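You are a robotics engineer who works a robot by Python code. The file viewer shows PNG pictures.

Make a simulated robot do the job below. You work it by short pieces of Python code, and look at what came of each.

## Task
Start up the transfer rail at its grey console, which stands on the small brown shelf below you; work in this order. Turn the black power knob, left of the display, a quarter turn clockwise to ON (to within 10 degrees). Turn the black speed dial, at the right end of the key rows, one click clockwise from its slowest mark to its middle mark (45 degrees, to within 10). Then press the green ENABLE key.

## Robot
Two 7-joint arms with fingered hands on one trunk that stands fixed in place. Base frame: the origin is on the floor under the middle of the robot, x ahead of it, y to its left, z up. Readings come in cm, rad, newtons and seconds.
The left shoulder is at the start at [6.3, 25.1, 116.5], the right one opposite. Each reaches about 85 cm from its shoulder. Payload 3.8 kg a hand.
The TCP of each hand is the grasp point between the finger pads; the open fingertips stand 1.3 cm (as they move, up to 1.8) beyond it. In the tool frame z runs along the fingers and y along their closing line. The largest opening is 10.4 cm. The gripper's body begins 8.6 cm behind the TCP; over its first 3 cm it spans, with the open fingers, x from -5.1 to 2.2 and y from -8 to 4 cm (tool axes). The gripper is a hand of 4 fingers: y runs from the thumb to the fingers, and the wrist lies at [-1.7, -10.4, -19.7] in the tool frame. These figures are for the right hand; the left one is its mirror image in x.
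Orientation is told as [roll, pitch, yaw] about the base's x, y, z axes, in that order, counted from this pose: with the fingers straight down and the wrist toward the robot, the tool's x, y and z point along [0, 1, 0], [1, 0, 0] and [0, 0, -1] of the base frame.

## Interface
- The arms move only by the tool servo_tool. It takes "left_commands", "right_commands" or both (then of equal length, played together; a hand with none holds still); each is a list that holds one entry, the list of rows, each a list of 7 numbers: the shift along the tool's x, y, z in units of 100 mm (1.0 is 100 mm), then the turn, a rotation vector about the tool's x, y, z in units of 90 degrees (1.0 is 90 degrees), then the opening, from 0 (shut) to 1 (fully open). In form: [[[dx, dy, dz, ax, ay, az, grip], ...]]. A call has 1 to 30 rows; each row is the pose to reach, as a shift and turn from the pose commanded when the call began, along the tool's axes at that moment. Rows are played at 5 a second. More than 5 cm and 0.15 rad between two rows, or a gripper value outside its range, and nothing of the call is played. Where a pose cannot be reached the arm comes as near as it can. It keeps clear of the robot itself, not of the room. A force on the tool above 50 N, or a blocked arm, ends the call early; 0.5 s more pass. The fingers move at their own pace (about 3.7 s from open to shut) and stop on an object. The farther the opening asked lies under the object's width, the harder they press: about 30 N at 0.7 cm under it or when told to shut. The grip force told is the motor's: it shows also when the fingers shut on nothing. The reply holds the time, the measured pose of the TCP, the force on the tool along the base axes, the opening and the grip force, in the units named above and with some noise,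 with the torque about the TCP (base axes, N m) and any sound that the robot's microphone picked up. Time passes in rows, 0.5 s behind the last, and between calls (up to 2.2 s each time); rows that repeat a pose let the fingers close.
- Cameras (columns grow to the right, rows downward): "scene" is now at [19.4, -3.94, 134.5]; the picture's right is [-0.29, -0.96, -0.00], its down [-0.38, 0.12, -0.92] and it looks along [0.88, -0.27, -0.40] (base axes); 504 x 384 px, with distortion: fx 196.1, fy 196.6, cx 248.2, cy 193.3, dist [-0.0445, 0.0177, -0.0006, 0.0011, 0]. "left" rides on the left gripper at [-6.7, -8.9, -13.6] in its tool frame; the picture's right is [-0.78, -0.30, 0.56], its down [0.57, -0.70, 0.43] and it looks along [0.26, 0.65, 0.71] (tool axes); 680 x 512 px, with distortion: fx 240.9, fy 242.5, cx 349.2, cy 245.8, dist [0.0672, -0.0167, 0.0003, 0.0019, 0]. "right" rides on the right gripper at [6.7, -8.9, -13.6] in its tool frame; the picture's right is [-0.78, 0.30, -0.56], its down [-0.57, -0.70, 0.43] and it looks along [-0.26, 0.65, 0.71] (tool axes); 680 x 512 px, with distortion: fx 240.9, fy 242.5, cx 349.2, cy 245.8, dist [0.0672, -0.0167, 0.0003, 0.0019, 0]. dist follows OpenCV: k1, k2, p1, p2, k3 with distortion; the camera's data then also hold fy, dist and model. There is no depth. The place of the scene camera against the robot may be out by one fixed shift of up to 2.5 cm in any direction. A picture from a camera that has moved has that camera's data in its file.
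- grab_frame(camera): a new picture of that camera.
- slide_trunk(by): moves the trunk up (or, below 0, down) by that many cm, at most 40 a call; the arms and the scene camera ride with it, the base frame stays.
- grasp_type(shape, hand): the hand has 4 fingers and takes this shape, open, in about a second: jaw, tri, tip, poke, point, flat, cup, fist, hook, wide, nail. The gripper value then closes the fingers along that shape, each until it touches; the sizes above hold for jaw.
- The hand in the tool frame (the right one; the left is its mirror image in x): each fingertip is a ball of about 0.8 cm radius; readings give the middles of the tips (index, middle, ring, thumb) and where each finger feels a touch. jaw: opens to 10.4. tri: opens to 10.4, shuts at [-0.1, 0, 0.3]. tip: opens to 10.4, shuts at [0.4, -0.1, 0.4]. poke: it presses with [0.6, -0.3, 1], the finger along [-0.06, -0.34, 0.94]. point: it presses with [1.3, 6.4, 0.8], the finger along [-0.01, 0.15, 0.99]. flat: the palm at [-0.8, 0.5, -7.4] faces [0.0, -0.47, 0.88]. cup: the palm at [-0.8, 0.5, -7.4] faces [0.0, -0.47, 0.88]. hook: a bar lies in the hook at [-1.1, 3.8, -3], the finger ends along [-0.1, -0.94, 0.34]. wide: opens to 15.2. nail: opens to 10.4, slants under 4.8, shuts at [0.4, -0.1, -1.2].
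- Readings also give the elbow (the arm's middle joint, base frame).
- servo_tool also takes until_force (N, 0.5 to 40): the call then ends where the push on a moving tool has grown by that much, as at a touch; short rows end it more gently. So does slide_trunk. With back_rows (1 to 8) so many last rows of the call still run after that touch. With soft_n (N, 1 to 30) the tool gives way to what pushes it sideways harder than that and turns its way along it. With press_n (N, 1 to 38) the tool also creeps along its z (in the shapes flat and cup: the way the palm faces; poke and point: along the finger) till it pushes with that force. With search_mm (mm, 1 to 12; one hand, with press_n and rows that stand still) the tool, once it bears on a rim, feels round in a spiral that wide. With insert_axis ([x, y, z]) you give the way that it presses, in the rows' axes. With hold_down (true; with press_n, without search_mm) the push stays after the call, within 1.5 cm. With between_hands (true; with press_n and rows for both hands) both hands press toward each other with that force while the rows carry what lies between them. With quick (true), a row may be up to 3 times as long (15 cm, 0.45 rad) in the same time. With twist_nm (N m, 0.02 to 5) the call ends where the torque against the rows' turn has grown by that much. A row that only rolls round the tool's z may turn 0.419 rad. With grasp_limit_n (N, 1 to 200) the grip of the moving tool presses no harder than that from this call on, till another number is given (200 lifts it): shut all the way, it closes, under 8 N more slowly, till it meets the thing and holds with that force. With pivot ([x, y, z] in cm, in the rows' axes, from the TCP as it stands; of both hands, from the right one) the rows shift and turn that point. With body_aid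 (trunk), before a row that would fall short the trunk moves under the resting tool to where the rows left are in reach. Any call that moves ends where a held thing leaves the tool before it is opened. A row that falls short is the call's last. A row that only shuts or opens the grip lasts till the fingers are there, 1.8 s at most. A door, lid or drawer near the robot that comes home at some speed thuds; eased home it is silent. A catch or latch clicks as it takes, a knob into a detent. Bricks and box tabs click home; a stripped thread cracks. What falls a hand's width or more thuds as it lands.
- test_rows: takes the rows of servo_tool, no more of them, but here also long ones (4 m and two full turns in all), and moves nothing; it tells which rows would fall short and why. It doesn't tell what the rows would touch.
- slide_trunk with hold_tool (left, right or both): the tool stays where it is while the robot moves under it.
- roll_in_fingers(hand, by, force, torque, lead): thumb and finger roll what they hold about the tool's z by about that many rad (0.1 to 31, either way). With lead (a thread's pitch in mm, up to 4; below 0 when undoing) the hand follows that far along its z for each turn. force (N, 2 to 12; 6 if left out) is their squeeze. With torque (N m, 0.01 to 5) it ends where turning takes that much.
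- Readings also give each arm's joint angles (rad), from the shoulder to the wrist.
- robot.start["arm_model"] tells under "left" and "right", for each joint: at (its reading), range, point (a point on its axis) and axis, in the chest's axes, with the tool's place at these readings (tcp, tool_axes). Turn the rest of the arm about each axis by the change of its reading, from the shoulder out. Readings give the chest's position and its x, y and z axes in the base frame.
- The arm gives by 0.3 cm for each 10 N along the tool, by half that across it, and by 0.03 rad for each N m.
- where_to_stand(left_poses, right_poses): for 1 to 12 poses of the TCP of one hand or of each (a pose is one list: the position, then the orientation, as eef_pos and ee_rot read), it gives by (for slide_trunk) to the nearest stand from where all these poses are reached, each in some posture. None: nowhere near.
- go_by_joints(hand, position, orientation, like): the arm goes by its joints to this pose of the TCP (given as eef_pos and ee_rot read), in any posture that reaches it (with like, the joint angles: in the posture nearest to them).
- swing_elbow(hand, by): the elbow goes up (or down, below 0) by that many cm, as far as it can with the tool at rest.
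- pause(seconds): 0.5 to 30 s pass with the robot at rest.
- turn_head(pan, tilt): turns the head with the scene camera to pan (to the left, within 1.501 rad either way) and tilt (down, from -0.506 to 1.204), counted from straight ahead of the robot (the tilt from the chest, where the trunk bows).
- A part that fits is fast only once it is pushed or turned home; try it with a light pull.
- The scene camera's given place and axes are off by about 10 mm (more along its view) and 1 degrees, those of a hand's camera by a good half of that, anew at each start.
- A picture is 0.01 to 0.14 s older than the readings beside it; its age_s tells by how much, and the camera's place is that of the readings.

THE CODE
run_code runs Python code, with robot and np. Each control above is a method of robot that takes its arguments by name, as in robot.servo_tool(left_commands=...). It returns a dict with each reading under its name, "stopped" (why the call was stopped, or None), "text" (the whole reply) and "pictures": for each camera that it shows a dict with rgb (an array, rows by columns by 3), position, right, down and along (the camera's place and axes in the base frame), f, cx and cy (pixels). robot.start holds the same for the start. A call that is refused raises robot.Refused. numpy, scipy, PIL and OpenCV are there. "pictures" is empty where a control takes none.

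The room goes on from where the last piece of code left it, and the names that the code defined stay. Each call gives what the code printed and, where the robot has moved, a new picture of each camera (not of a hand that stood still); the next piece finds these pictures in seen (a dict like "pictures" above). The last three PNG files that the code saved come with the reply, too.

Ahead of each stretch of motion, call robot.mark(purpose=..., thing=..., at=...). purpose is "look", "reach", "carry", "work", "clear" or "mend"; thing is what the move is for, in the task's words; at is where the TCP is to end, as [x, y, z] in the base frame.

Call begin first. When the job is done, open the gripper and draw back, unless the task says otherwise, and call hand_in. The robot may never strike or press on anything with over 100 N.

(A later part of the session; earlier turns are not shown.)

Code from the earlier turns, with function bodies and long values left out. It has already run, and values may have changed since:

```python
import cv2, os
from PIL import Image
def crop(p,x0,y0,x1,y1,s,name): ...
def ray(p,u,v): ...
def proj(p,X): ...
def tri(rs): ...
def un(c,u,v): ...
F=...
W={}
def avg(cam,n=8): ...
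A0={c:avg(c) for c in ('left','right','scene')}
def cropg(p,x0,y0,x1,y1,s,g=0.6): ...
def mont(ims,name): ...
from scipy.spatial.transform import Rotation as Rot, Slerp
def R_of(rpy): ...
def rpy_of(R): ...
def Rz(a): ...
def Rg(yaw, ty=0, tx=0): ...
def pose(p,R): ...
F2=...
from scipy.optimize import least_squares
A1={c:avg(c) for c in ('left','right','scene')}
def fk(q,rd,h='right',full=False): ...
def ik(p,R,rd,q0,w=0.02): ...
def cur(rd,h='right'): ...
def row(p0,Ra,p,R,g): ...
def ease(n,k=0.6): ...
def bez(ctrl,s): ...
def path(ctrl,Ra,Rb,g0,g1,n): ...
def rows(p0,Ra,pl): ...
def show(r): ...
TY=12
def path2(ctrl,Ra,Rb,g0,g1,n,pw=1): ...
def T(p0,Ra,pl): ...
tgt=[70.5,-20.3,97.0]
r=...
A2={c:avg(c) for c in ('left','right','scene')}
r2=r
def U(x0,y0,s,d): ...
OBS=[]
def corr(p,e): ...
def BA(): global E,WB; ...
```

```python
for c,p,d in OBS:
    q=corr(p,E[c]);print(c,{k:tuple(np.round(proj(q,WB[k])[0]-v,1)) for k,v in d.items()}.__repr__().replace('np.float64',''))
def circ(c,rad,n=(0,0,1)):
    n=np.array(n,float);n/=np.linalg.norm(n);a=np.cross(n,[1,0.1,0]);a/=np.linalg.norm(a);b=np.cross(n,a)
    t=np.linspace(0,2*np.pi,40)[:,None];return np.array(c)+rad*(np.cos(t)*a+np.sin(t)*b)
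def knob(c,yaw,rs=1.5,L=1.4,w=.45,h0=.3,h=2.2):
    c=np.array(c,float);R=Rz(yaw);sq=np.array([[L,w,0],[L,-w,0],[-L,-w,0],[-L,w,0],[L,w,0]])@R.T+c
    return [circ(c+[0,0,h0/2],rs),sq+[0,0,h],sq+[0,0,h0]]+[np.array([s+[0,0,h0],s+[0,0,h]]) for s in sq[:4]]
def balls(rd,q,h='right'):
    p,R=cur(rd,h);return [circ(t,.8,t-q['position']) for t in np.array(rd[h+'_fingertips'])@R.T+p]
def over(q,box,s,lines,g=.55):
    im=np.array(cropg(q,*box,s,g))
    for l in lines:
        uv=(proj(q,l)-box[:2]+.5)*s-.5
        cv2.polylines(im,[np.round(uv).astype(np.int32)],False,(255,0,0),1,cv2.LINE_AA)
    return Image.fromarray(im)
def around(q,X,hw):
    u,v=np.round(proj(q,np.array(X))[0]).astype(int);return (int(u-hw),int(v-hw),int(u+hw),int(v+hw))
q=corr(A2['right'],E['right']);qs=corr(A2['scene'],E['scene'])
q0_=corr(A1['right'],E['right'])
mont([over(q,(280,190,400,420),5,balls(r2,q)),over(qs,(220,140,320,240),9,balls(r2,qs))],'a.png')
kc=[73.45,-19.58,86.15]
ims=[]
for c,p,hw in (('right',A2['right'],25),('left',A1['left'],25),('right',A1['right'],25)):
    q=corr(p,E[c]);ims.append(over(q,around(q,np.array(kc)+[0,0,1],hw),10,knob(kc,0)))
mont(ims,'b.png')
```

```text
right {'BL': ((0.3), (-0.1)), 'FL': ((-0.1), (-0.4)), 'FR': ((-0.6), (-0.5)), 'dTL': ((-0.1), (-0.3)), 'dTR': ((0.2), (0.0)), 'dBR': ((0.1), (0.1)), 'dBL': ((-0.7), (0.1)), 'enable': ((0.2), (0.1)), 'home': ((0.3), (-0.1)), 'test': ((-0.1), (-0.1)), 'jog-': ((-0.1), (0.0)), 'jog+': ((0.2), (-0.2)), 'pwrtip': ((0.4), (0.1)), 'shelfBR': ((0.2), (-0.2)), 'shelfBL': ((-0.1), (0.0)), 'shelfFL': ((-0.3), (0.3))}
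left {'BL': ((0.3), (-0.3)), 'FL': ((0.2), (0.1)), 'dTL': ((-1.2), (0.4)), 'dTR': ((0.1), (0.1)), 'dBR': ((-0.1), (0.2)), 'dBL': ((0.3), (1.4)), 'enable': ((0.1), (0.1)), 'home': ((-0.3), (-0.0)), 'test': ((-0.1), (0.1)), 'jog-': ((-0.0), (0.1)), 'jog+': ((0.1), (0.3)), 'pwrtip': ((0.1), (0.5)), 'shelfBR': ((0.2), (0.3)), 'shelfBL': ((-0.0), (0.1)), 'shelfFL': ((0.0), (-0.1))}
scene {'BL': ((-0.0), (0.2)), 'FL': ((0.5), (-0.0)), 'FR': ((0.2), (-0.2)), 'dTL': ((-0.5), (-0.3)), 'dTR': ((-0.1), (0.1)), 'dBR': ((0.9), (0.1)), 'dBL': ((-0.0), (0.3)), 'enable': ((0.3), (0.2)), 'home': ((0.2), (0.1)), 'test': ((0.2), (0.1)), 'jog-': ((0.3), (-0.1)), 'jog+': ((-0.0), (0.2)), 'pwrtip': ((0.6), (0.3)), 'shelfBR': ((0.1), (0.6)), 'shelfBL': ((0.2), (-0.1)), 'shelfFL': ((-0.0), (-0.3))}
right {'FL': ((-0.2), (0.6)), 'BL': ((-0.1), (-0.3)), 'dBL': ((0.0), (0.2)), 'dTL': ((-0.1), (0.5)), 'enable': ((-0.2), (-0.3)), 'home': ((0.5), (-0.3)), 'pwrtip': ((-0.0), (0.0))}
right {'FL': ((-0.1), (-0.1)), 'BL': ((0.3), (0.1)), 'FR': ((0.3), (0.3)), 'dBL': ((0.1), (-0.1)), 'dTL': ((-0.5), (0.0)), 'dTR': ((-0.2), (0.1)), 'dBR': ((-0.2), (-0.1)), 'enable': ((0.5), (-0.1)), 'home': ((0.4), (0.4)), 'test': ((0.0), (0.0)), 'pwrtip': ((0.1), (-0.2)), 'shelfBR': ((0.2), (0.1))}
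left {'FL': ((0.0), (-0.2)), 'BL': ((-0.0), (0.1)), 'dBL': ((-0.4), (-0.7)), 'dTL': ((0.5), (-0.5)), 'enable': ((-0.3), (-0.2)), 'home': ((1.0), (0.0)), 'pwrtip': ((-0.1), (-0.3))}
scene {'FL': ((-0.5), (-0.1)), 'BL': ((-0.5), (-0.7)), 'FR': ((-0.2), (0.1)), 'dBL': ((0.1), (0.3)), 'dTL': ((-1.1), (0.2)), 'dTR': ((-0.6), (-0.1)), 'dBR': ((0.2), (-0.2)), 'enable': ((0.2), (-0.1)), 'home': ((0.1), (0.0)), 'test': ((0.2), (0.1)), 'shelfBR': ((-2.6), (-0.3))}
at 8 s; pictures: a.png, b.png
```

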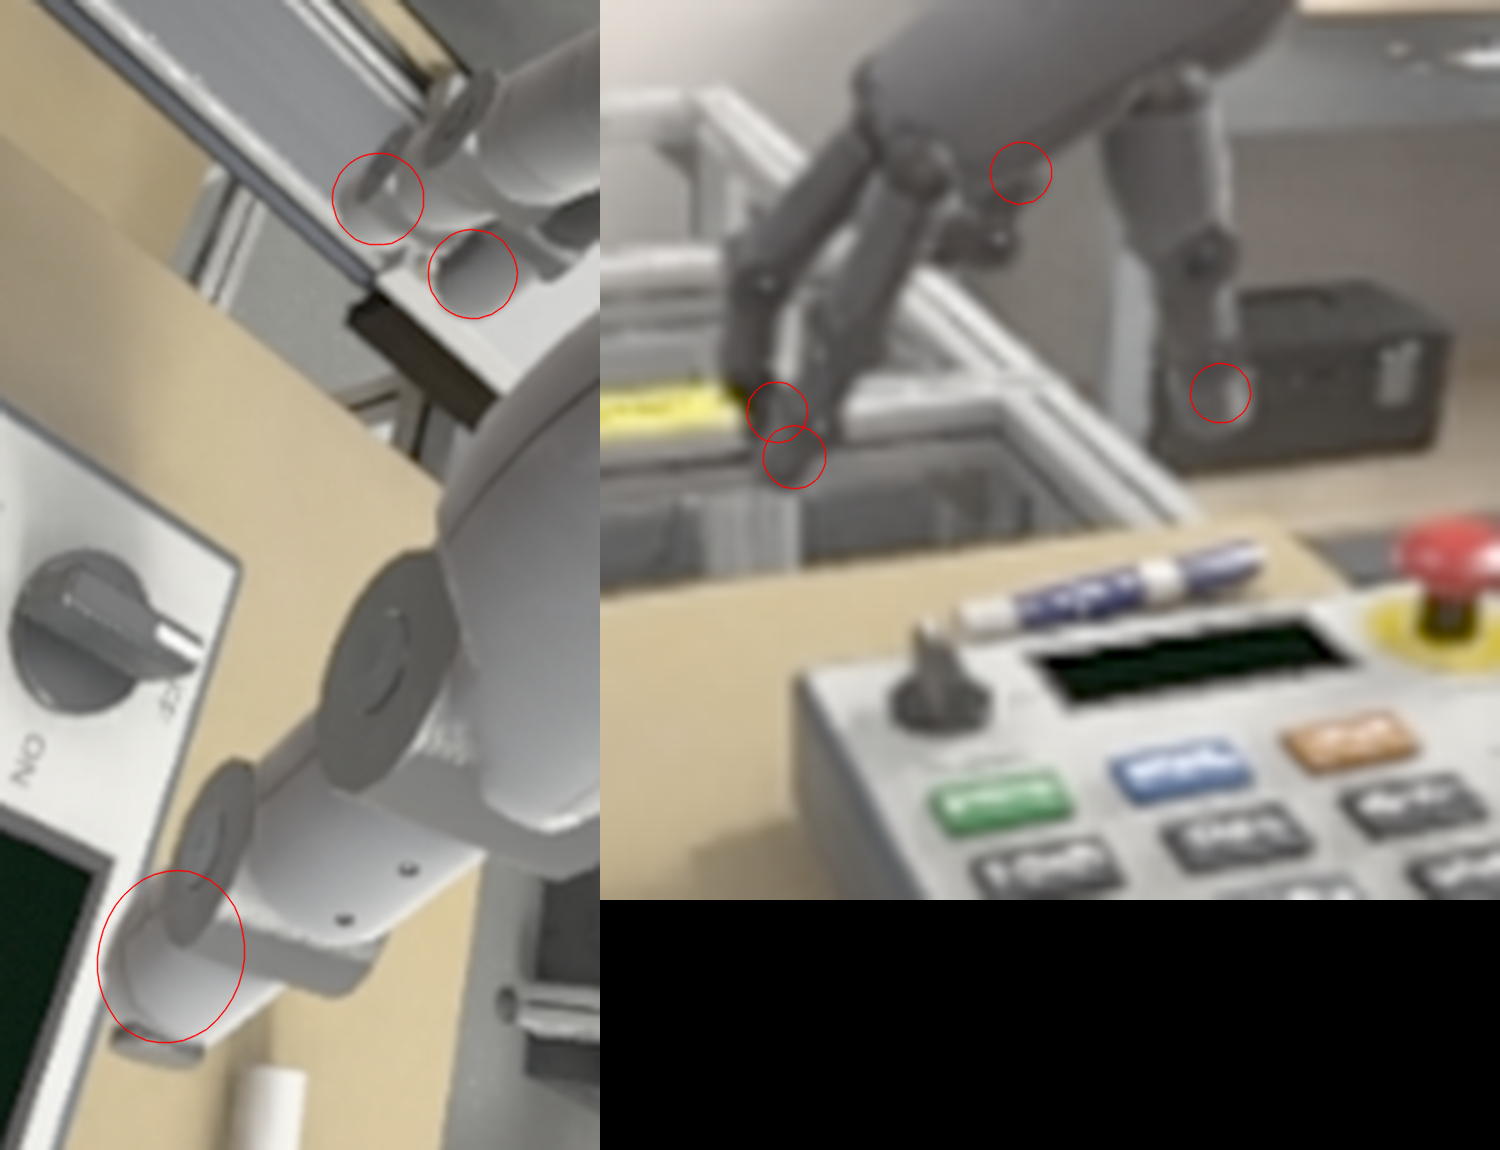

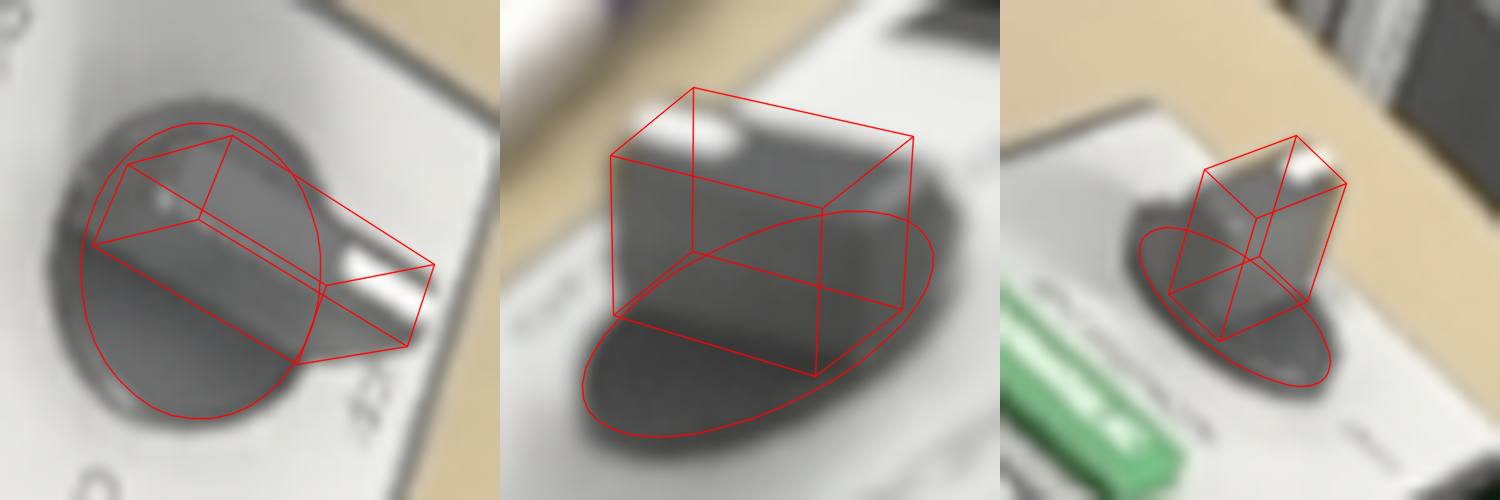

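```python
ims=[]
k2=[64.05,-36.9,86.1]
for c,p,hw in (('right',A0['right'],20),('right',A1['right'],20),('scene',A1['scene'],20)):
    q=corr(p,E[c]);ims.append(over(q,around(q,np.array(k2)+[0,0,1],hw),12,knob(k2,45,1.65,1.5,.38,.3,2.1)))
mont(ims,'b.png')
TY=10
K1=np.array([73.3,-19.58,87.6]);K2=np.array([64.05,-36.9,87.6])
GP=np.array([-0.2,0,0.38])   # the pinch's middle in the tool frame
def gp(K,R): return np.array(K)-R@GP
p0,Ra=cur(r)
base=[(gp(K1+[0,0,3],Rg(90,TY)),Rg(90,TY),.3)]+[(gp(K1,Rg(y,TY)),Rg(y,TY),0.3) for y in (90,60,30,0,-8)]+[(K1+[0,0,4],Rg(0,TY),.3)]
print(T(p0,Ra,base))
for ya,yb,ty in ((-45,-95,0),(-45,-95,8),(135,85,12),(135,85,20)):
    print(ya,ty,T(p0,Ra,base+[(K2+[0,0,4],Rg(ya,ty),.3),(K2+[0,0,.4],Rg(ya,ty),.3),(K2+[0,0,.4],Rg(yb,ty),.3),(K2+[0,0,4],Rg(yb+5,ty),.3)]))
```

```text
every row is in reach
-45 0 every row is in reach
-45 8 every row is in reach
135 12 every row is in reach
135 20 every row is in reach
at 8 s; pictures: scene, b.png
```

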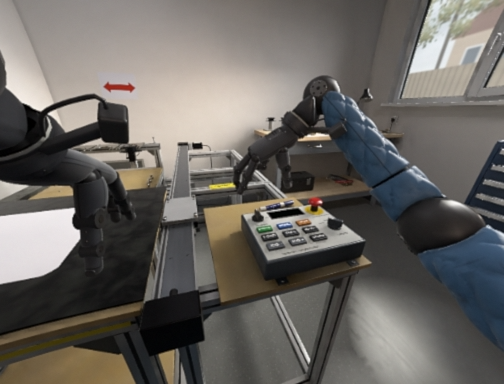

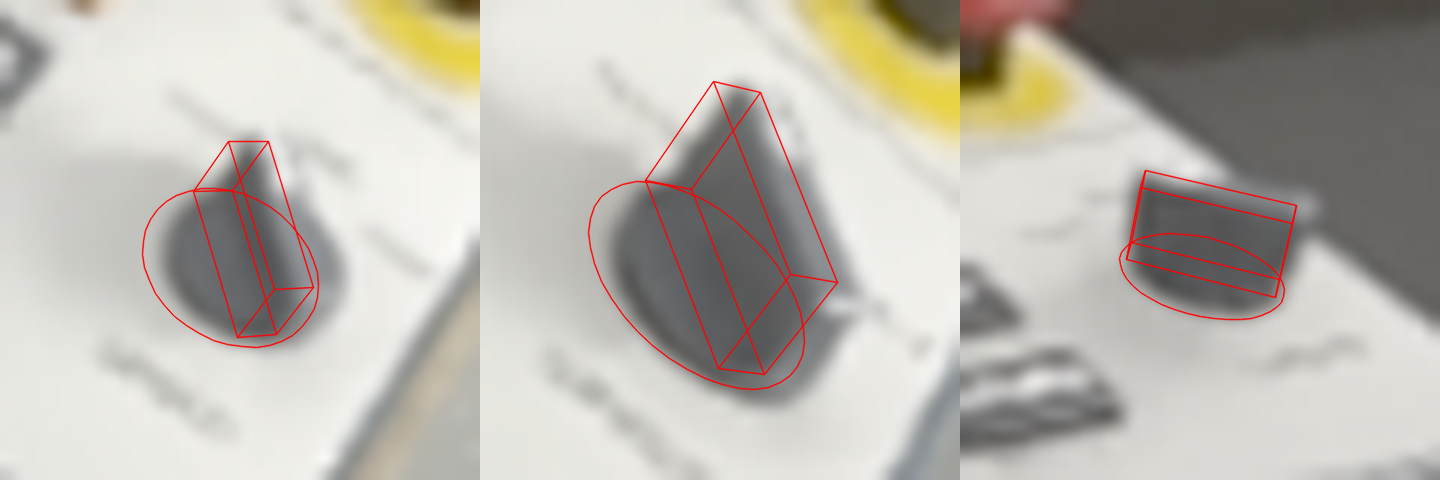

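```python
Rp=Rg(90,TY);pre=gp(K1+[0,0,2.6],Rp)
robot.mark(purpose='reach',thing='black power knob',at=[float(x) for x in pre])
pl=path([p0,[pre[0],pre[1],95],pre],Ra,Rp,1,0.25,14)
pl=[(p,R,1-0.75*min(1,(i+1)/13)) for i,(p,R,g) in enumerate(pl)]
r=robot.servo_tool(right_commands=rows(p0,Ra,pl));show(r);print(pre)
A3={c:avg(c,4) for c in ('left','right','scene')}
r3=robot.grab_frame(camera='right');print(r3['text'])
```

```text
stopped: None
t: 11.9
left_eef_pos: [56.9, 7.97, 97.66]
right_eef_pos: [72.76, -19.6, 90.75]
right_ee_rot: [-0.175, 0.001, 1.572]
right_wrist_force: [0.8, -0.9, 0.5]
right_ft_torque: [-0.01, 0.01, 0.01]
right_width: 2.46
right_grip_force: 0.0
right_shape: tri
right_fingertips: [[0.85, 2.04, 0.33], [-1.03, 2.13, 0.31], [-2.98, -0.67, -5.31], [0.0, -2.17, 0.29]]
right_joint angles: [1.881, 0.394, -0.768, 0.888, 1.55, -1.726, -1.117]
right_elbow: [45.08, -35.43, 96.2]
right joints allow a turn about the tool's z of: [3.491, -0.349]
trunk travel left (down, up): [-10.8, 64.9]
chest position: [12.99, -0.0, 95.59]
chest axes: [[0.9413, 0.0001, -0.3375], [0.0, 1.0, 0.0004], [0.3375, -0.0004, 0.9413]]
head pan, tilt: [-0.295, 0.403]
[ 73.04 -19.58  90.54]
taken
at 12 s; pictures: scene, right
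```

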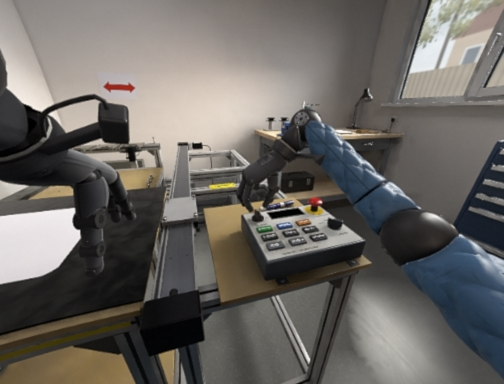

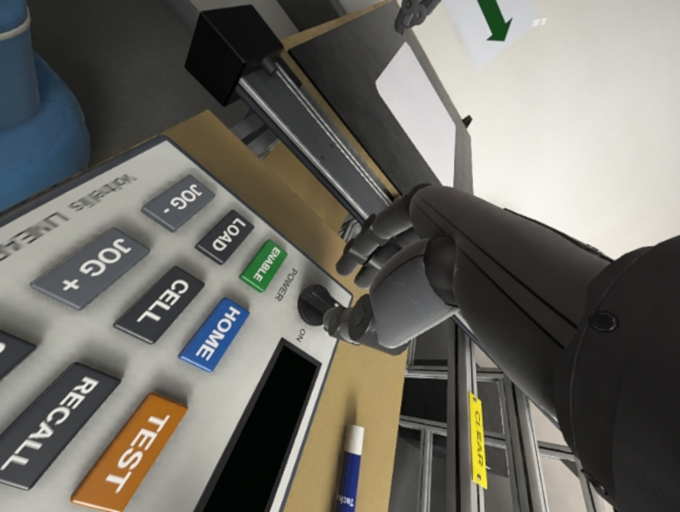

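```python
r3=r
kc=np.array([73.3,-19.58,86.15]);kn=lambda c,y:knob(c,y,1.65,1.5,.38,.3,2.1)
ims=[]
for c,hw,s in (('right',60,6),('left',45,8)):
    q=corr(A3[c],E[c]);ims.append(over(q,around(q,kc+[0,0,2.2],hw),s,kn(kc,0)+balls(r3,q)))
mont(ims,'a.png')
q=corr(A3['scene'],E['scene']);over(q,around(q,kc+[0,0,2.2],30),12,kn(kc,0)+balls(r3,q)).save('b.png')
cropg(A3['right'],150,120,370,380,5,.7).save('c.png')
```

```text
at 12 s; pictures: a.png, b.png, c.png
```

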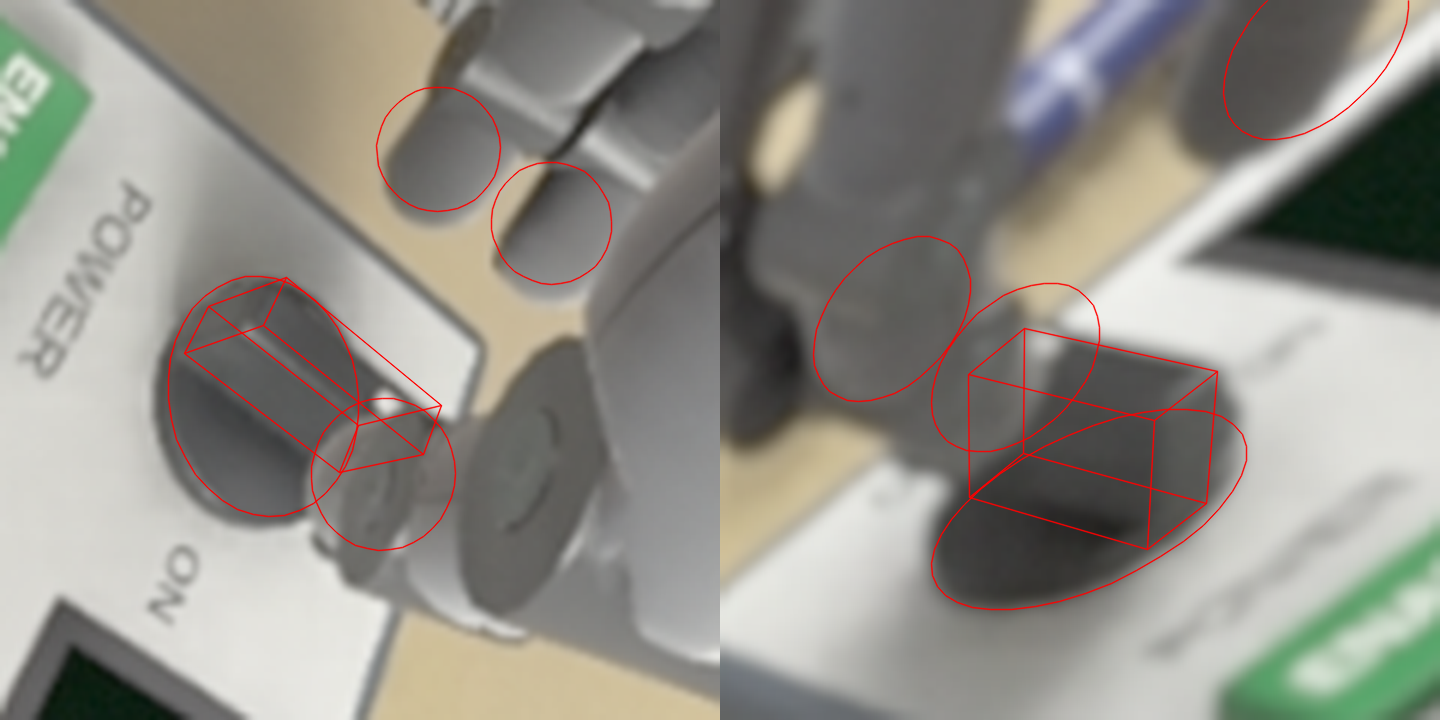

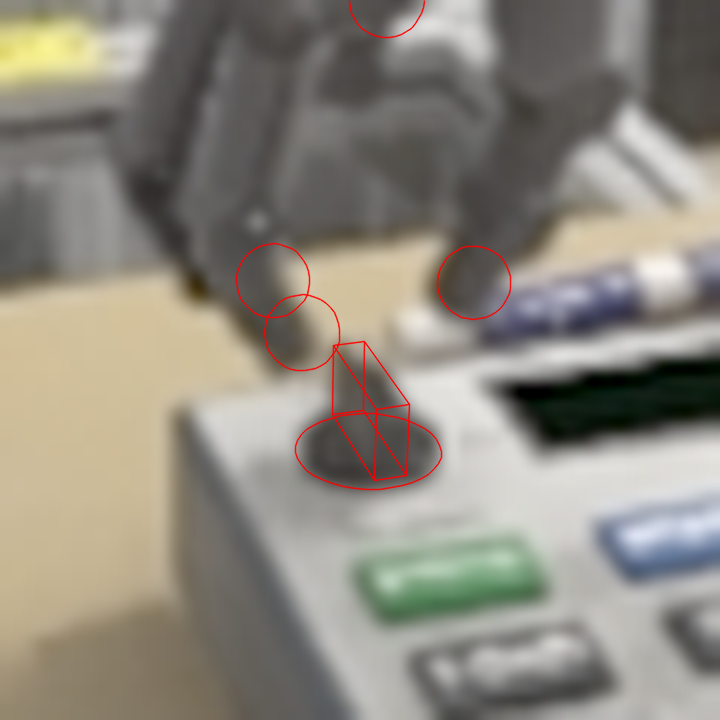

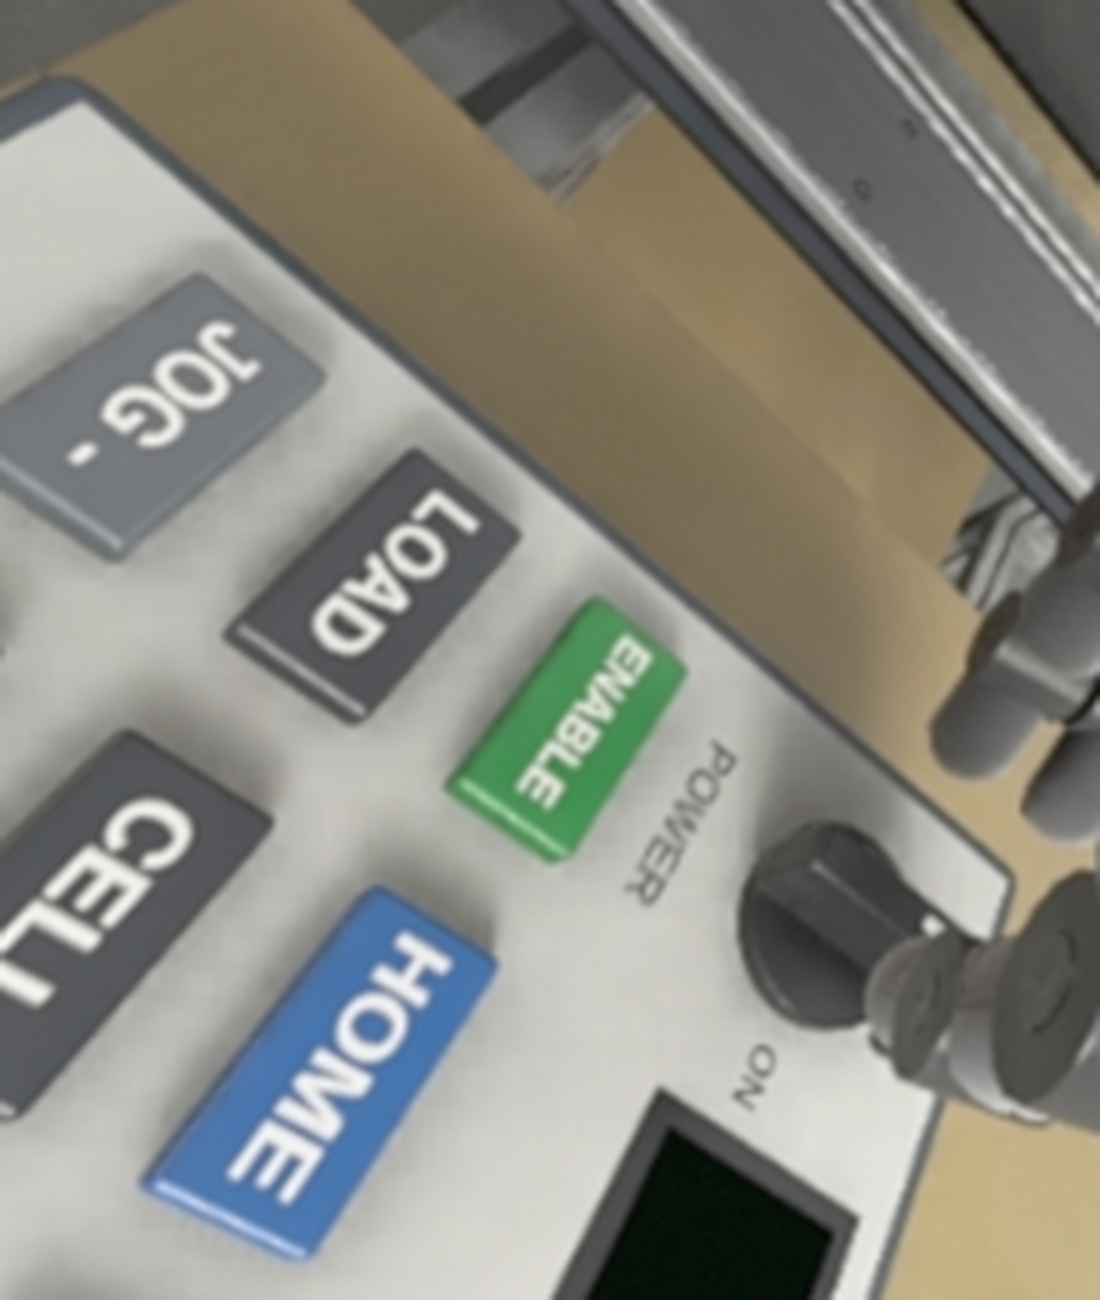

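```python
OBS.append(('right',A3['right'],U(150,120,5,{'FL':(84,100),'BL':(1008,882),'dBL':(661,1087),'dTL':(860,1220),'enable':(584,722),'home':(342,1064)})))
OBS[6][2].pop('shelfBR')
BA()
def onz(q,uv,z):
    o,d=ray(q,*uv);return o+d*(z-o[2])/d[2]
def rect(q,x0,x1,y0,y1,z,s=60,g=.55):
    xs=np.arange(x1,x0,-1/s);ys=np.arange(y1,y0,-1/s)
    X,Y=np.meshgrid(xs,ys,indexing='ij')
    uv=proj(q,np.c_[X.ravel(),Y.ravel(),np.full(X.size,z)]).reshape(*X.shape,2).astype(np.float32)
    a=(np.clip(np.asarray(q['rgb'],float)/255,0,1)**g*255).astype(np.uint8)
    return Image.fromarray(cv2.remap(a,uv[...,0],uv[...,1],cv2.INTER_CUBIC))
kc=np.array([WB['pwrtip'][0]-1.1,WB['pwrtip'][1],WB['BL'][2]]);print(kc)
ims=[]
for c,p,hw in (('right',A3['right'],30),('right',A2['right'],30),('left',A1['left'],30)):
    q=corr(p,E[c]);ims.append(over(q,around(q,np.array(kc)+[0,0,1],hw),8,kn(kc,0)))
mont(ims,'b.png')
```

```text
{'right': array([ 0.29,  0.32, -0.09,  0.27, -0.02,  0.01]), 'left': array([-0.06,  0.12,  0.34,  0.05,  0.46,  0.6 ]), 'scene': array([ 0.35, -1.15, -0.43, -0.4 , -0.34, -0.31])} rms 0.7200436549705507 3.3350630391220193
BL [ 76.75 -16.36  86.03] [0.16 0.2  0.36]
FL [ 57.84 -16.42  85.94] [0.11 0.1  0.35]
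FR [ 57.78 -40.38  86.07] [0.25 0.17 0.4 ]
dBL [ 72.02 -23.19  86.1 ] [0.15 0.17 0.36]
dBR [ 72.1  -33.51  86.07] [0.2  0.19 0.36]
dTL [ 76.12 -23.2   86.07] [0.16 0.2  0.36]
dTR [ 75.98 -33.46  86.08] [0.21 0.21 0.37]
enable [ 67.93 -19.56  86.55] [0.14 0.15 0.35]
home [ 67.96 -25.    86.51] [0.15 0.15 0.35]
jog+ [ 61.44 -24.94  86.31] [0.14 0.14 0.37]
jog- [ 61.29 -19.54  86.48] [0.13 0.12 0.37]
pwrtip [ 74.44 -19.61  88.29] [0.15 0.19 0.35]
shelfBL [93.12 -6.36 80.96] [0.29 0.3  0.43]
shelfBR [ 93.08 -41.65  81.13] [0.32 0.33 0.41]
shelfFL [55.4  -6.31 80.34] [0.14 0.11 0.4 ]
test [ 67.9  -30.34  86.6 ] [0.17 0.16 0.36]
[ 73.34 -19.61  86.03]
at 12 s; pictures: b.png
```

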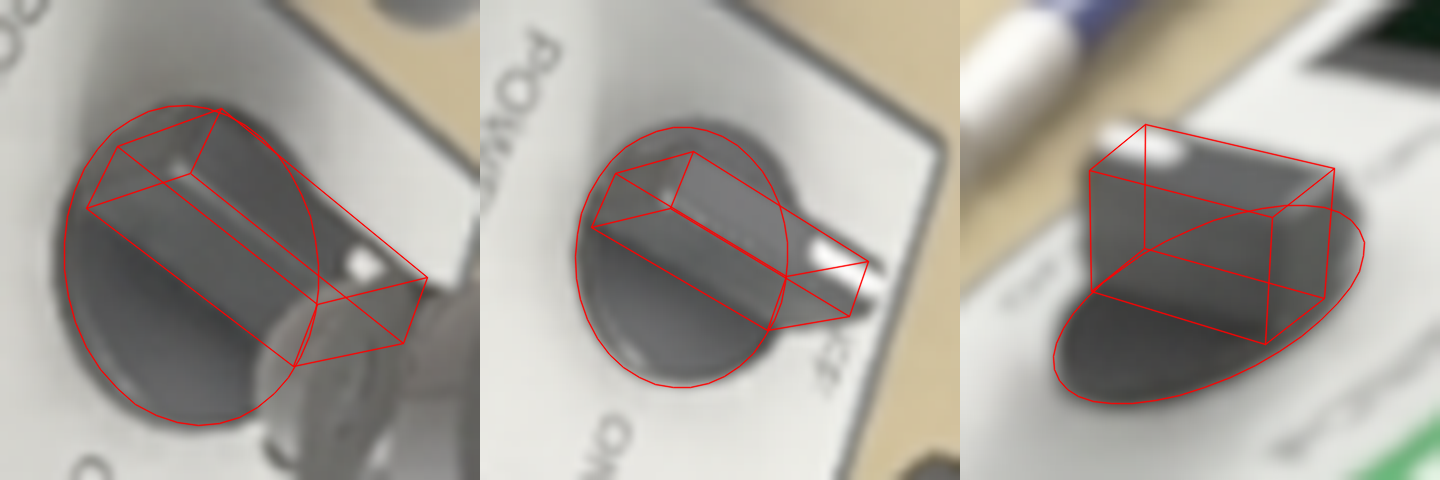

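```python
K1=np.array([73.35,-19.6,87.65]);GP=np.array([-0.18,-0.03,0.33])
cmd=[np.array([72.80,-19.58,90.72]),Rg(90,TY)]
def go(pl,**kw):
    global cmd,r
    r=robot.servo_tool(right_commands=rows(cmd[0],cmd[1],pl),**kw)
    cmd=[np.array(pl[-1][0]),pl[-1][1]] if not r['stopped'] else list(cur(r))
    show(r);print('aim',pl[-1][0],rpy_of(pl[-1][1]));return r
g1=gp(K1,Rp)
robot.mark(purpose='reach',thing='black power knob',at=[float(x) for x in g1])
go(path([cmd[0],g1+[0,0,1.3],g1],Rp,Rp,.25,.25,6),until_force=4)
if not r['stopped']:
    go([(g1,Rp,0)]*2,grasp_limit_n=15)
```

```text
stopped: None
t: 13.5
left_eef_pos: [56.9, 7.97, 97.67]
right_eef_pos: [73.18, -19.61, 87.93]
right_ee_rot: [-0.175, 0.001, 1.572]
right_wrist_force: [-0.2, 0.2, 1.7]
right_ft_torque: [-0.05, 0.01, 0.0]
right_width: 2.46
right_grip_force: 0.2
right_shape: tri
right_fingertips: [[0.85, 2.04, 0.33], [-1.03, 2.13, 0.31], [-2.98, -0.67, -5.31], [0.0, -2.07, 0.27]]
right_touch: [-, -, -, [0.08, -1.89, 1.0]]
right_joint angles: [1.822, 0.407, -0.766, 0.922, 1.538, -1.689, -1.133]
right_elbow: [45.02, -35.84, 94.44]
right joints allow a turn about the tool's z of: [3.665, -0.349]
trunk travel left (down, up): [-10.8, 64.9]
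chest position: [12.99, 0.01, 95.6]
chest axes: [[0.9414, 0.0001, -0.3374], [0.0, 1.0, 0.0003], [0.3374, -0.0003, 0.9414]]
head pan, tilt: [-0.295, 0.403]
aim [ 73.12 -19.57  87.94] [-0.17  0.    1.57]
stopped: None
t: 15.4
left_eef_pos: [56.9, 7.97, 97.66]
right_eef_pos: [73.12, -19.61, 88.04]
right_ee_rot: [-0.172, -0.004, 1.575]
right_wrist_force: [0.3, -1.3, 3.2]
right_mean force: [-0.08, -0.81, 2.87]
right_ft_torque: [0.11, 0.09, 0.01]
right_width: 1.0
right_grip_force: 15.3
right_shape: tri
right_fingertips: [[0.84, 1.42, 0.38], [-1.05, 0.76, 0.35], [-2.98, -0.73, -6.01], [-0.14, -1.49, 0.3]]
right_touch: [[0.77, 1.34, 1.01], [-1.12, 0.19, 0.32], -, [0.13, -1.74, 1.22]]
right_joint angles: [1.824, 0.405, -0.764, 0.915, 1.539, -1.693, -1.133]
right_elbow: [44.84, -36.14, 94.62]
right joints allow a turn about the tool's z of: [3.665, -0.349]
trunk travel left (down, up): [-10.8, 64.9]
chest position: [12.97, -0.0, 95.6]
chest axes: [[0.9414, 0.0001, -0.3372], [0.0, 1.0, 0.0004], [0.3372, -0.0004, 0.9414]]
head pan, tilt: [-0.295, 0.403]
aim [ 73.12 -19.57  87.94] [-0.17  0.    1.57]
at 15 s; pictures: scene, right
```

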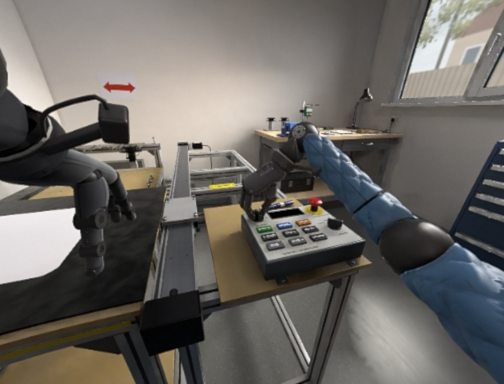

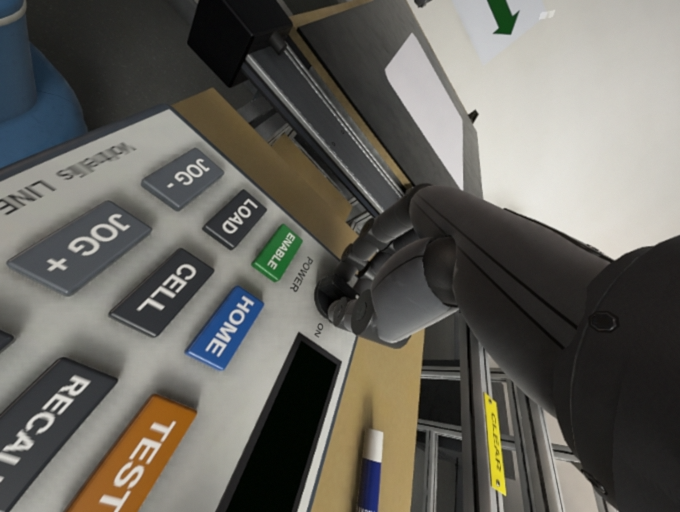

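```python
K1=np.array([73.35,-19.77,88.15]);g1=gp(K1,Rp)
robot.mark(purpose='reach',thing='black power knob',at=[float(x) for x in g1])
go([((cmd[0]+g1)/2,Rp,0),(g1,Rp,0),(g1,Rp,0)])
B={c:avg(c,3) for c in ('left','right')}
kc=np.array([73.35,-19.6,86.05])
mont([cropg(B['right'],290,240,390,360,6,.5),cropg(B['left'],500,10,600,110,7,.5)],'a.png')
```

```text
stopped: None
t: 16.2
left_eef_pos: [56.93, 7.97, 97.65]
right_eef_pos: [73.3, -19.73, 88.13]
right_ee_rot: [-0.171, 0.0, 1.576]
right_wrist_force: [-0.5, 0.6, -5.0]
right_ft_torque: [0.01, 0.04, 0.04]
right_width: 0.89
right_grip_force: 15.0
right_shape: tri
right_fingertips: [[0.76, 1.54, 0.45], [-1.15, 0.83, 0.44], [-2.91, -0.33, -6.31], [-0.11, -1.39, 0.25]]
right_touch: [[0.64, 1.63, 1.22], [-1.1, 0.32, 0.34], -, [-0.01, -1.7, 1.23]]
right_joint angles: [1.829, 0.403, -0.764, 0.911, 1.538, -1.698, -1.134]
right_elbow: [44.82, -36.0, 94.83]
right joints allow a turn about the tool's z of: [3.491, -0.349]
trunk travel left (down, up): [-10.8, 64.9]
chest position: [13.04, -0.0, 95.57]
chest axes: [[0.9411, 0.0002, -0.3381], [-0.0001, 1.0, 0.0005], [0.3381, -0.0004, 0.9411]]
head pan, tilt: [-0.295, 0.403]
aim [ 73.12 -19.74  88.44] [-0.17  0.    1.57]
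at 16 s; pictures: scene, a.png
```

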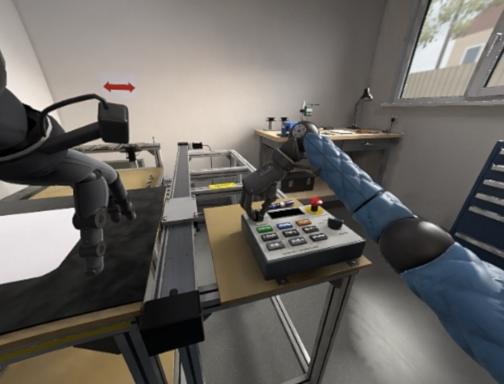

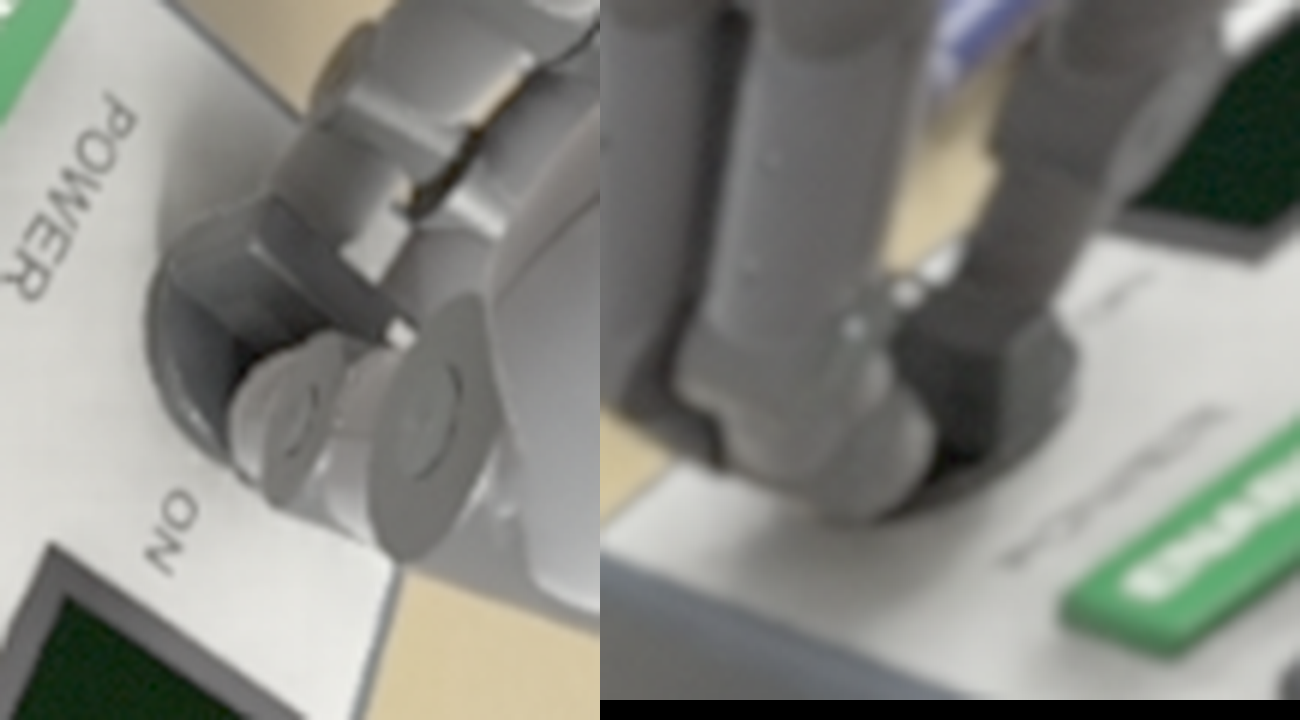

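```python
K1=np.array([73.35,-19.77,88.12]);g1=gp(K1,Rp)
robot.mark(purpose='mend',thing='black power knob',at=[float(x) for x in g1])
go([(g1,Rp,0.17),(g1,Rp,0.17),(g1,Rp,0),(g1,Rp,0)])
B={c:avg(c,3) for c in ('left','right')}
mont([cropg(B['right'],290,240,390,360,6,.5),cropg(B['left'],500,10,600,110,7,.5)],'a.png')
```

```text
stopped: None
t: 19.6
left_eef_pos: [56.9, 7.97, 97.66]
right_eef_pos: [73.1, -19.76, 88.37]
right_ee_rot: [-0.176, 0.0, 1.577]
right_wrist_force: [0.1, 1.3, 0.1]
right_mean force: [-0.4, 0.11, 0.43]
right_ft_torque: [0.02, -0.02, -0.01]
right_width: 0.42
right_grip_force: 15.1
right_shape: tri
right_fingertips: [[0.79, 0.83, 0.38], [-1.15, 0.83, 0.44], [-2.99, -0.69, -6.0], [-0.01, -1.12, 0.28]]
right_touch: [[0.71, 0.39, 0.34], [-1.1, 0.37, 0.42], -, [-0.05, -0.48, 0.28]]
right_joint angles: [1.833, 0.403, -0.764, 0.911, 1.536, -1.7, -1.138]
right_elbow: [44.86, -35.79, 95.01]
right joints allow a turn about the tool's z of: [3.491, -0.349]
trunk travel left (down, up): [-10.7, 64.9]
chest position: [12.99, 0.01, 95.59]
chest axes: [[0.9413, 0.0001, -0.3375], [0.0, 1.0, 0.0003], [0.3375, -0.0003, 0.9413]]
head pan, tilt: [-0.295, 0.403]
aim [ 73.12 -19.74  88.41] [-0.17  0.    1.57]
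at 20 s; pictures: scene, right, a.png
```

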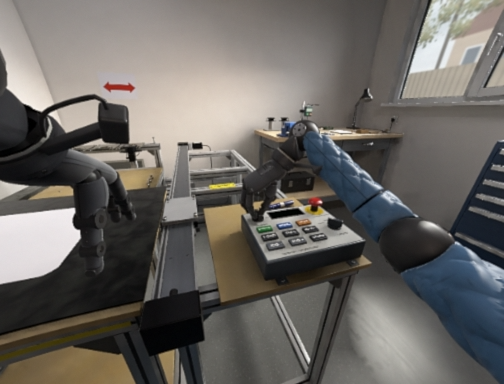

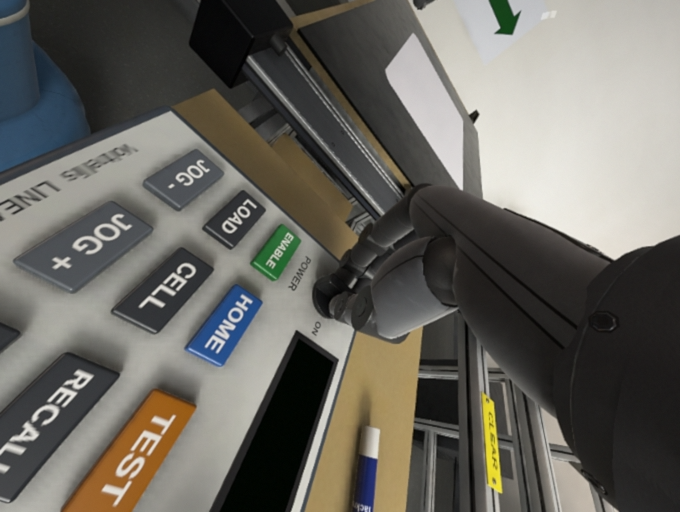

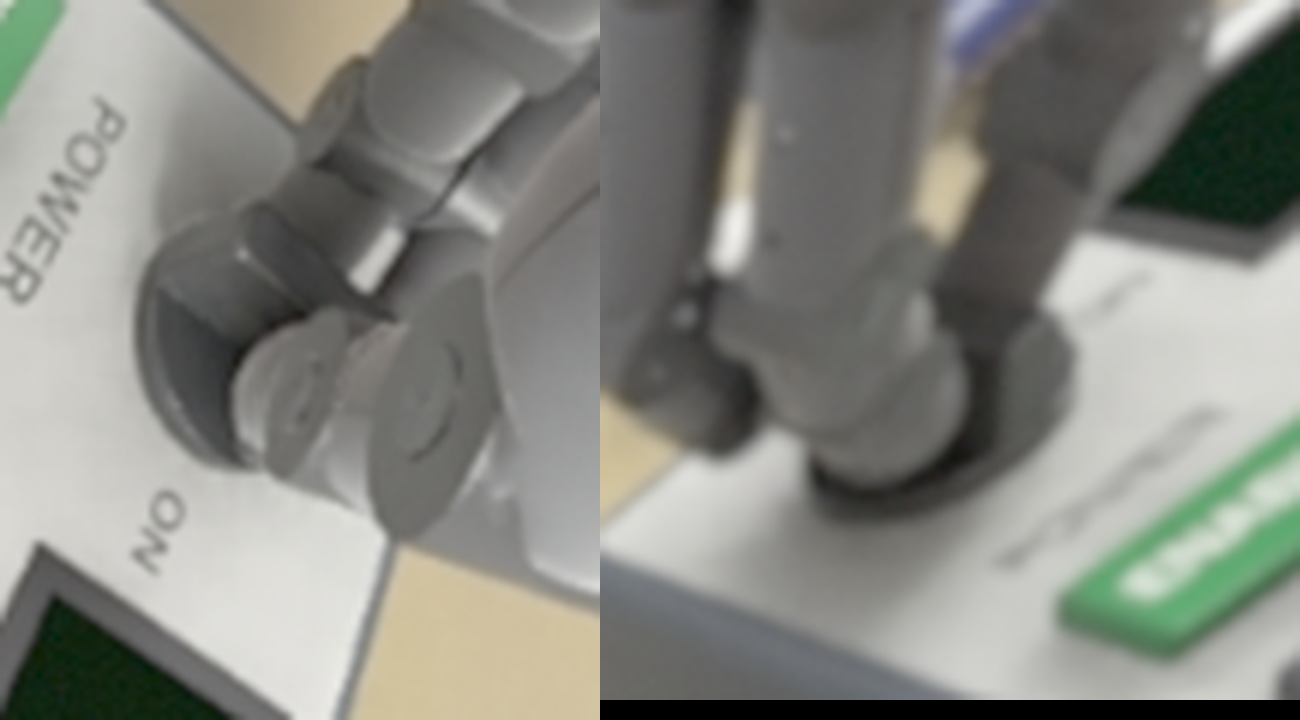

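```python
def turn(ax,deg,n,g=0):
    p,R=cmd;ax=np.array([ax[0],ax[1],0.])
    return [(ax+Rz(deg*s)@(p-ax),Rz(deg*s)@R,g) for s in ease(n)]
pl=turn([73.35,-19.79],-91,16)
print(T(cmd[0],cmd[1],pl))
robot.mark(purpose='work',thing='black power knob',at=[float(x) for x in pl[-1][0]])
go(pl,twist_nm=0.6)
B={c:avg(c,3) for c in ('left','right')}
mont([cropg(B['right'],270,230,390,360,6,.5),cropg(B['left'],500,0,680,110,4,.5)],'a.png')
```

```text
every row is in reach
stopped: None
t: 23.1
left_eef_pos: [56.92, 7.98, 97.67]
right_eef_pos: [73.23, -19.91, 88.53]
right_ee_rot: [-0.178, 0.0, -0.02]
right_wrist_force: [-5.0, -7.5, 3.0]
right_ft_torque: [-0.04, 0.06, 0.08]
right_width: 0.36
right_grip_force: 15.4
right_shape: tri
right_fingertips: [[0.71, 0.77, 0.4], [-1.01, 0.74, 0.36], [-2.98, -0.48, -6.41], [-0.09, -1.3, 0.3]]
right_touch: [[0.74, 0.2, 0.34], [-1.12, 0.2, 0.36], -, [-0.02, -0.66, 0.37]]
right_joint angles: [1.801, 0.438, -0.955, 1.454, 0.75, -1.778, 0.649]
right_elbow: [44.66, -36.46, 93.32]
right joints allow a turn about the tool's z of: [1.571, -1.571]
trunk travel left (down, up): [-10.7, 64.9]
chest position: [12.99, -0.19, 95.55]
chest axes: [[0.9413, 0.0002, -0.3375], [0.0001, 1.0, 0.0009], [0.3375, -0.0009, 0.9413]]
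head pan, tilt: [-0.295, 0.403]
heard: click
aim [ 73.4  -19.56  88.41] [-0.17  0.   -0.02]
at 23 s; pictures: scene, right, a.png
```

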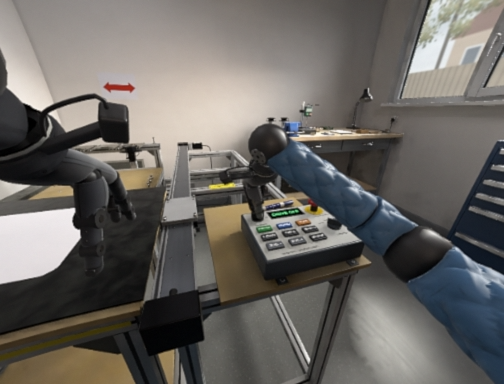

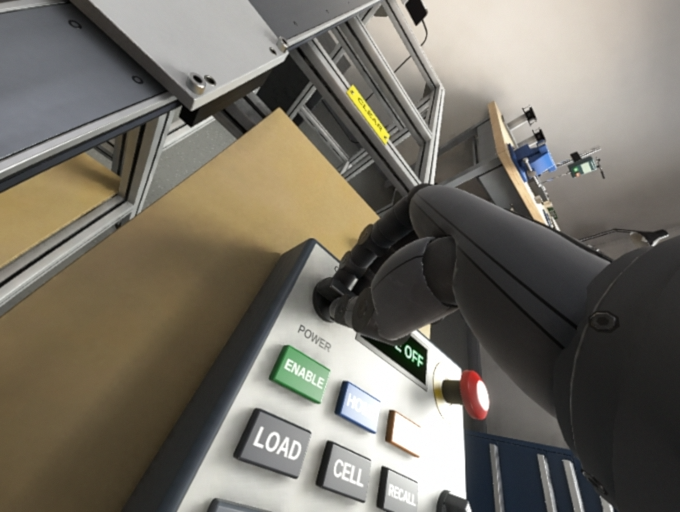

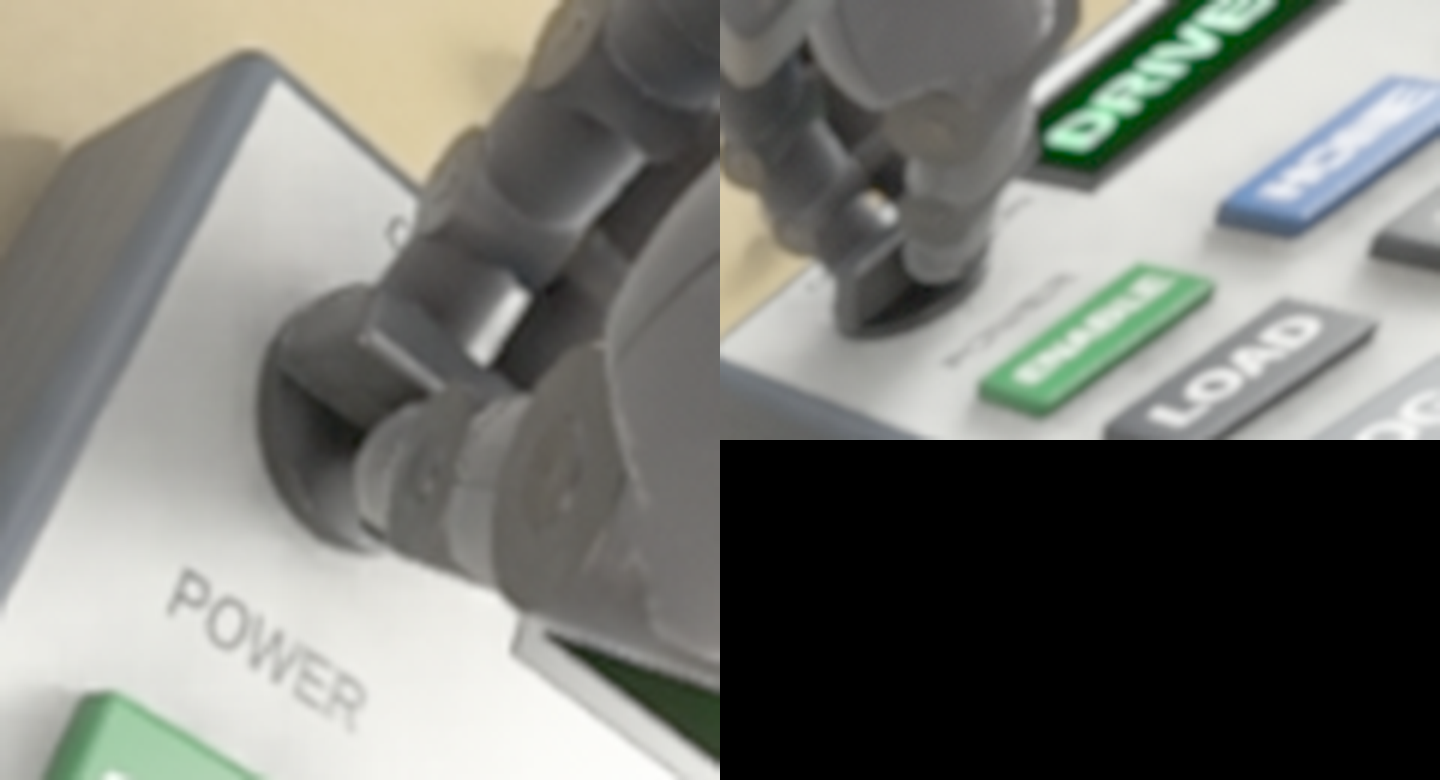

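```python
A4=B;r4=r
K2=np.array([63.75,-37.5,88.15]);R2=Rg(-45,3)
pre2=gp(K2+[0,0,2.7],R2)
pa=np.array([73.1,-19.7,88.5]);Ra=cmd[1]
up=[(pa,Ra,0.25),(pa+[0,0,.7],Ra,.25),(pa+[0,0,2.0],Ra,.25)]
mv=path([pa+[0,0,2.0],pa+[0,0,7],pre2+[0,0,5],pre2],Ra,R2,.25,.25,12)
pl=[(cmd[0],Ra,.25)]+up[1:]+mv
print(T(cmd[0],cmd[1],pl+[(gp(K2,R2),R2,.25),(gp(K2,Rg(-92,3)),Rg(-92,3),.25),(gp(K2+[0,0,3],Rg(-92,3)),Rg(-92,3),.25)]))
robot.mark(purpose='clear',thing='black power knob',at=[float(x) for x in cmd[0]])
r=robot.servo_tool(right_commands=[[[0,0,0,0,0,0,.25]]]);print(r['right_width'],r['right_wrist_force'],r['right_eef_pos'],r['stopped'])
assert r['right_width']>2
robot.mark(purpose='reach',thing='black speed dial',at=[float(x) for x in pre2])
go(pl[1:])
A5={c:avg(c,4) for c in ('left','right','scene')};r5=r
```

```text
every row is in reach
2.51 [0.1, -0.4, -0.5] [73.26, -19.91, 88.47] None
stopped: None
t: 29.8
left_eef_pos: [56.85, 7.91, 97.54]
right_eef_pos: [64.09, -37.46, 91.05]
right_ee_rot: [-0.055, -0.003, -0.784]
right_wrist_force: [-0.5, 0.4, 0.3]
right_ft_torque: [0.02, -0.03, 0.02]
right_width: 2.51
right_grip_force: 0.0
right_shape: tri
right_fingertips: [[0.89, 2.08, 0.4], [-1.05, 2.09, 0.41], [-3.02, -0.67, -5.39], [-0.03, -2.18, 0.26]]
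right_joint angles: [2.152, 0.939, -1.389, 1.738, 1.089, -1.918, 1.372]
right_elbow: [34.74, -49.31, 100.64]
right joints allow a turn about the tool's z of: [1.396, -2.618]
trunk travel left (down, up): [-10.6, 65.0]
chest position: [12.97, -0.06, 95.55]
chest axes: [[0.9411, 0.0002, -0.3381], [0.0, 1.0, 0.0007], [0.3381, -0.0007, 0.9411]]
head pan, tilt: [-0.295, 0.403]
aim [ 63.91 -37.38  91.17] [-0.05  0.   -0.79]
at 30 s; pictures: scene, right
```

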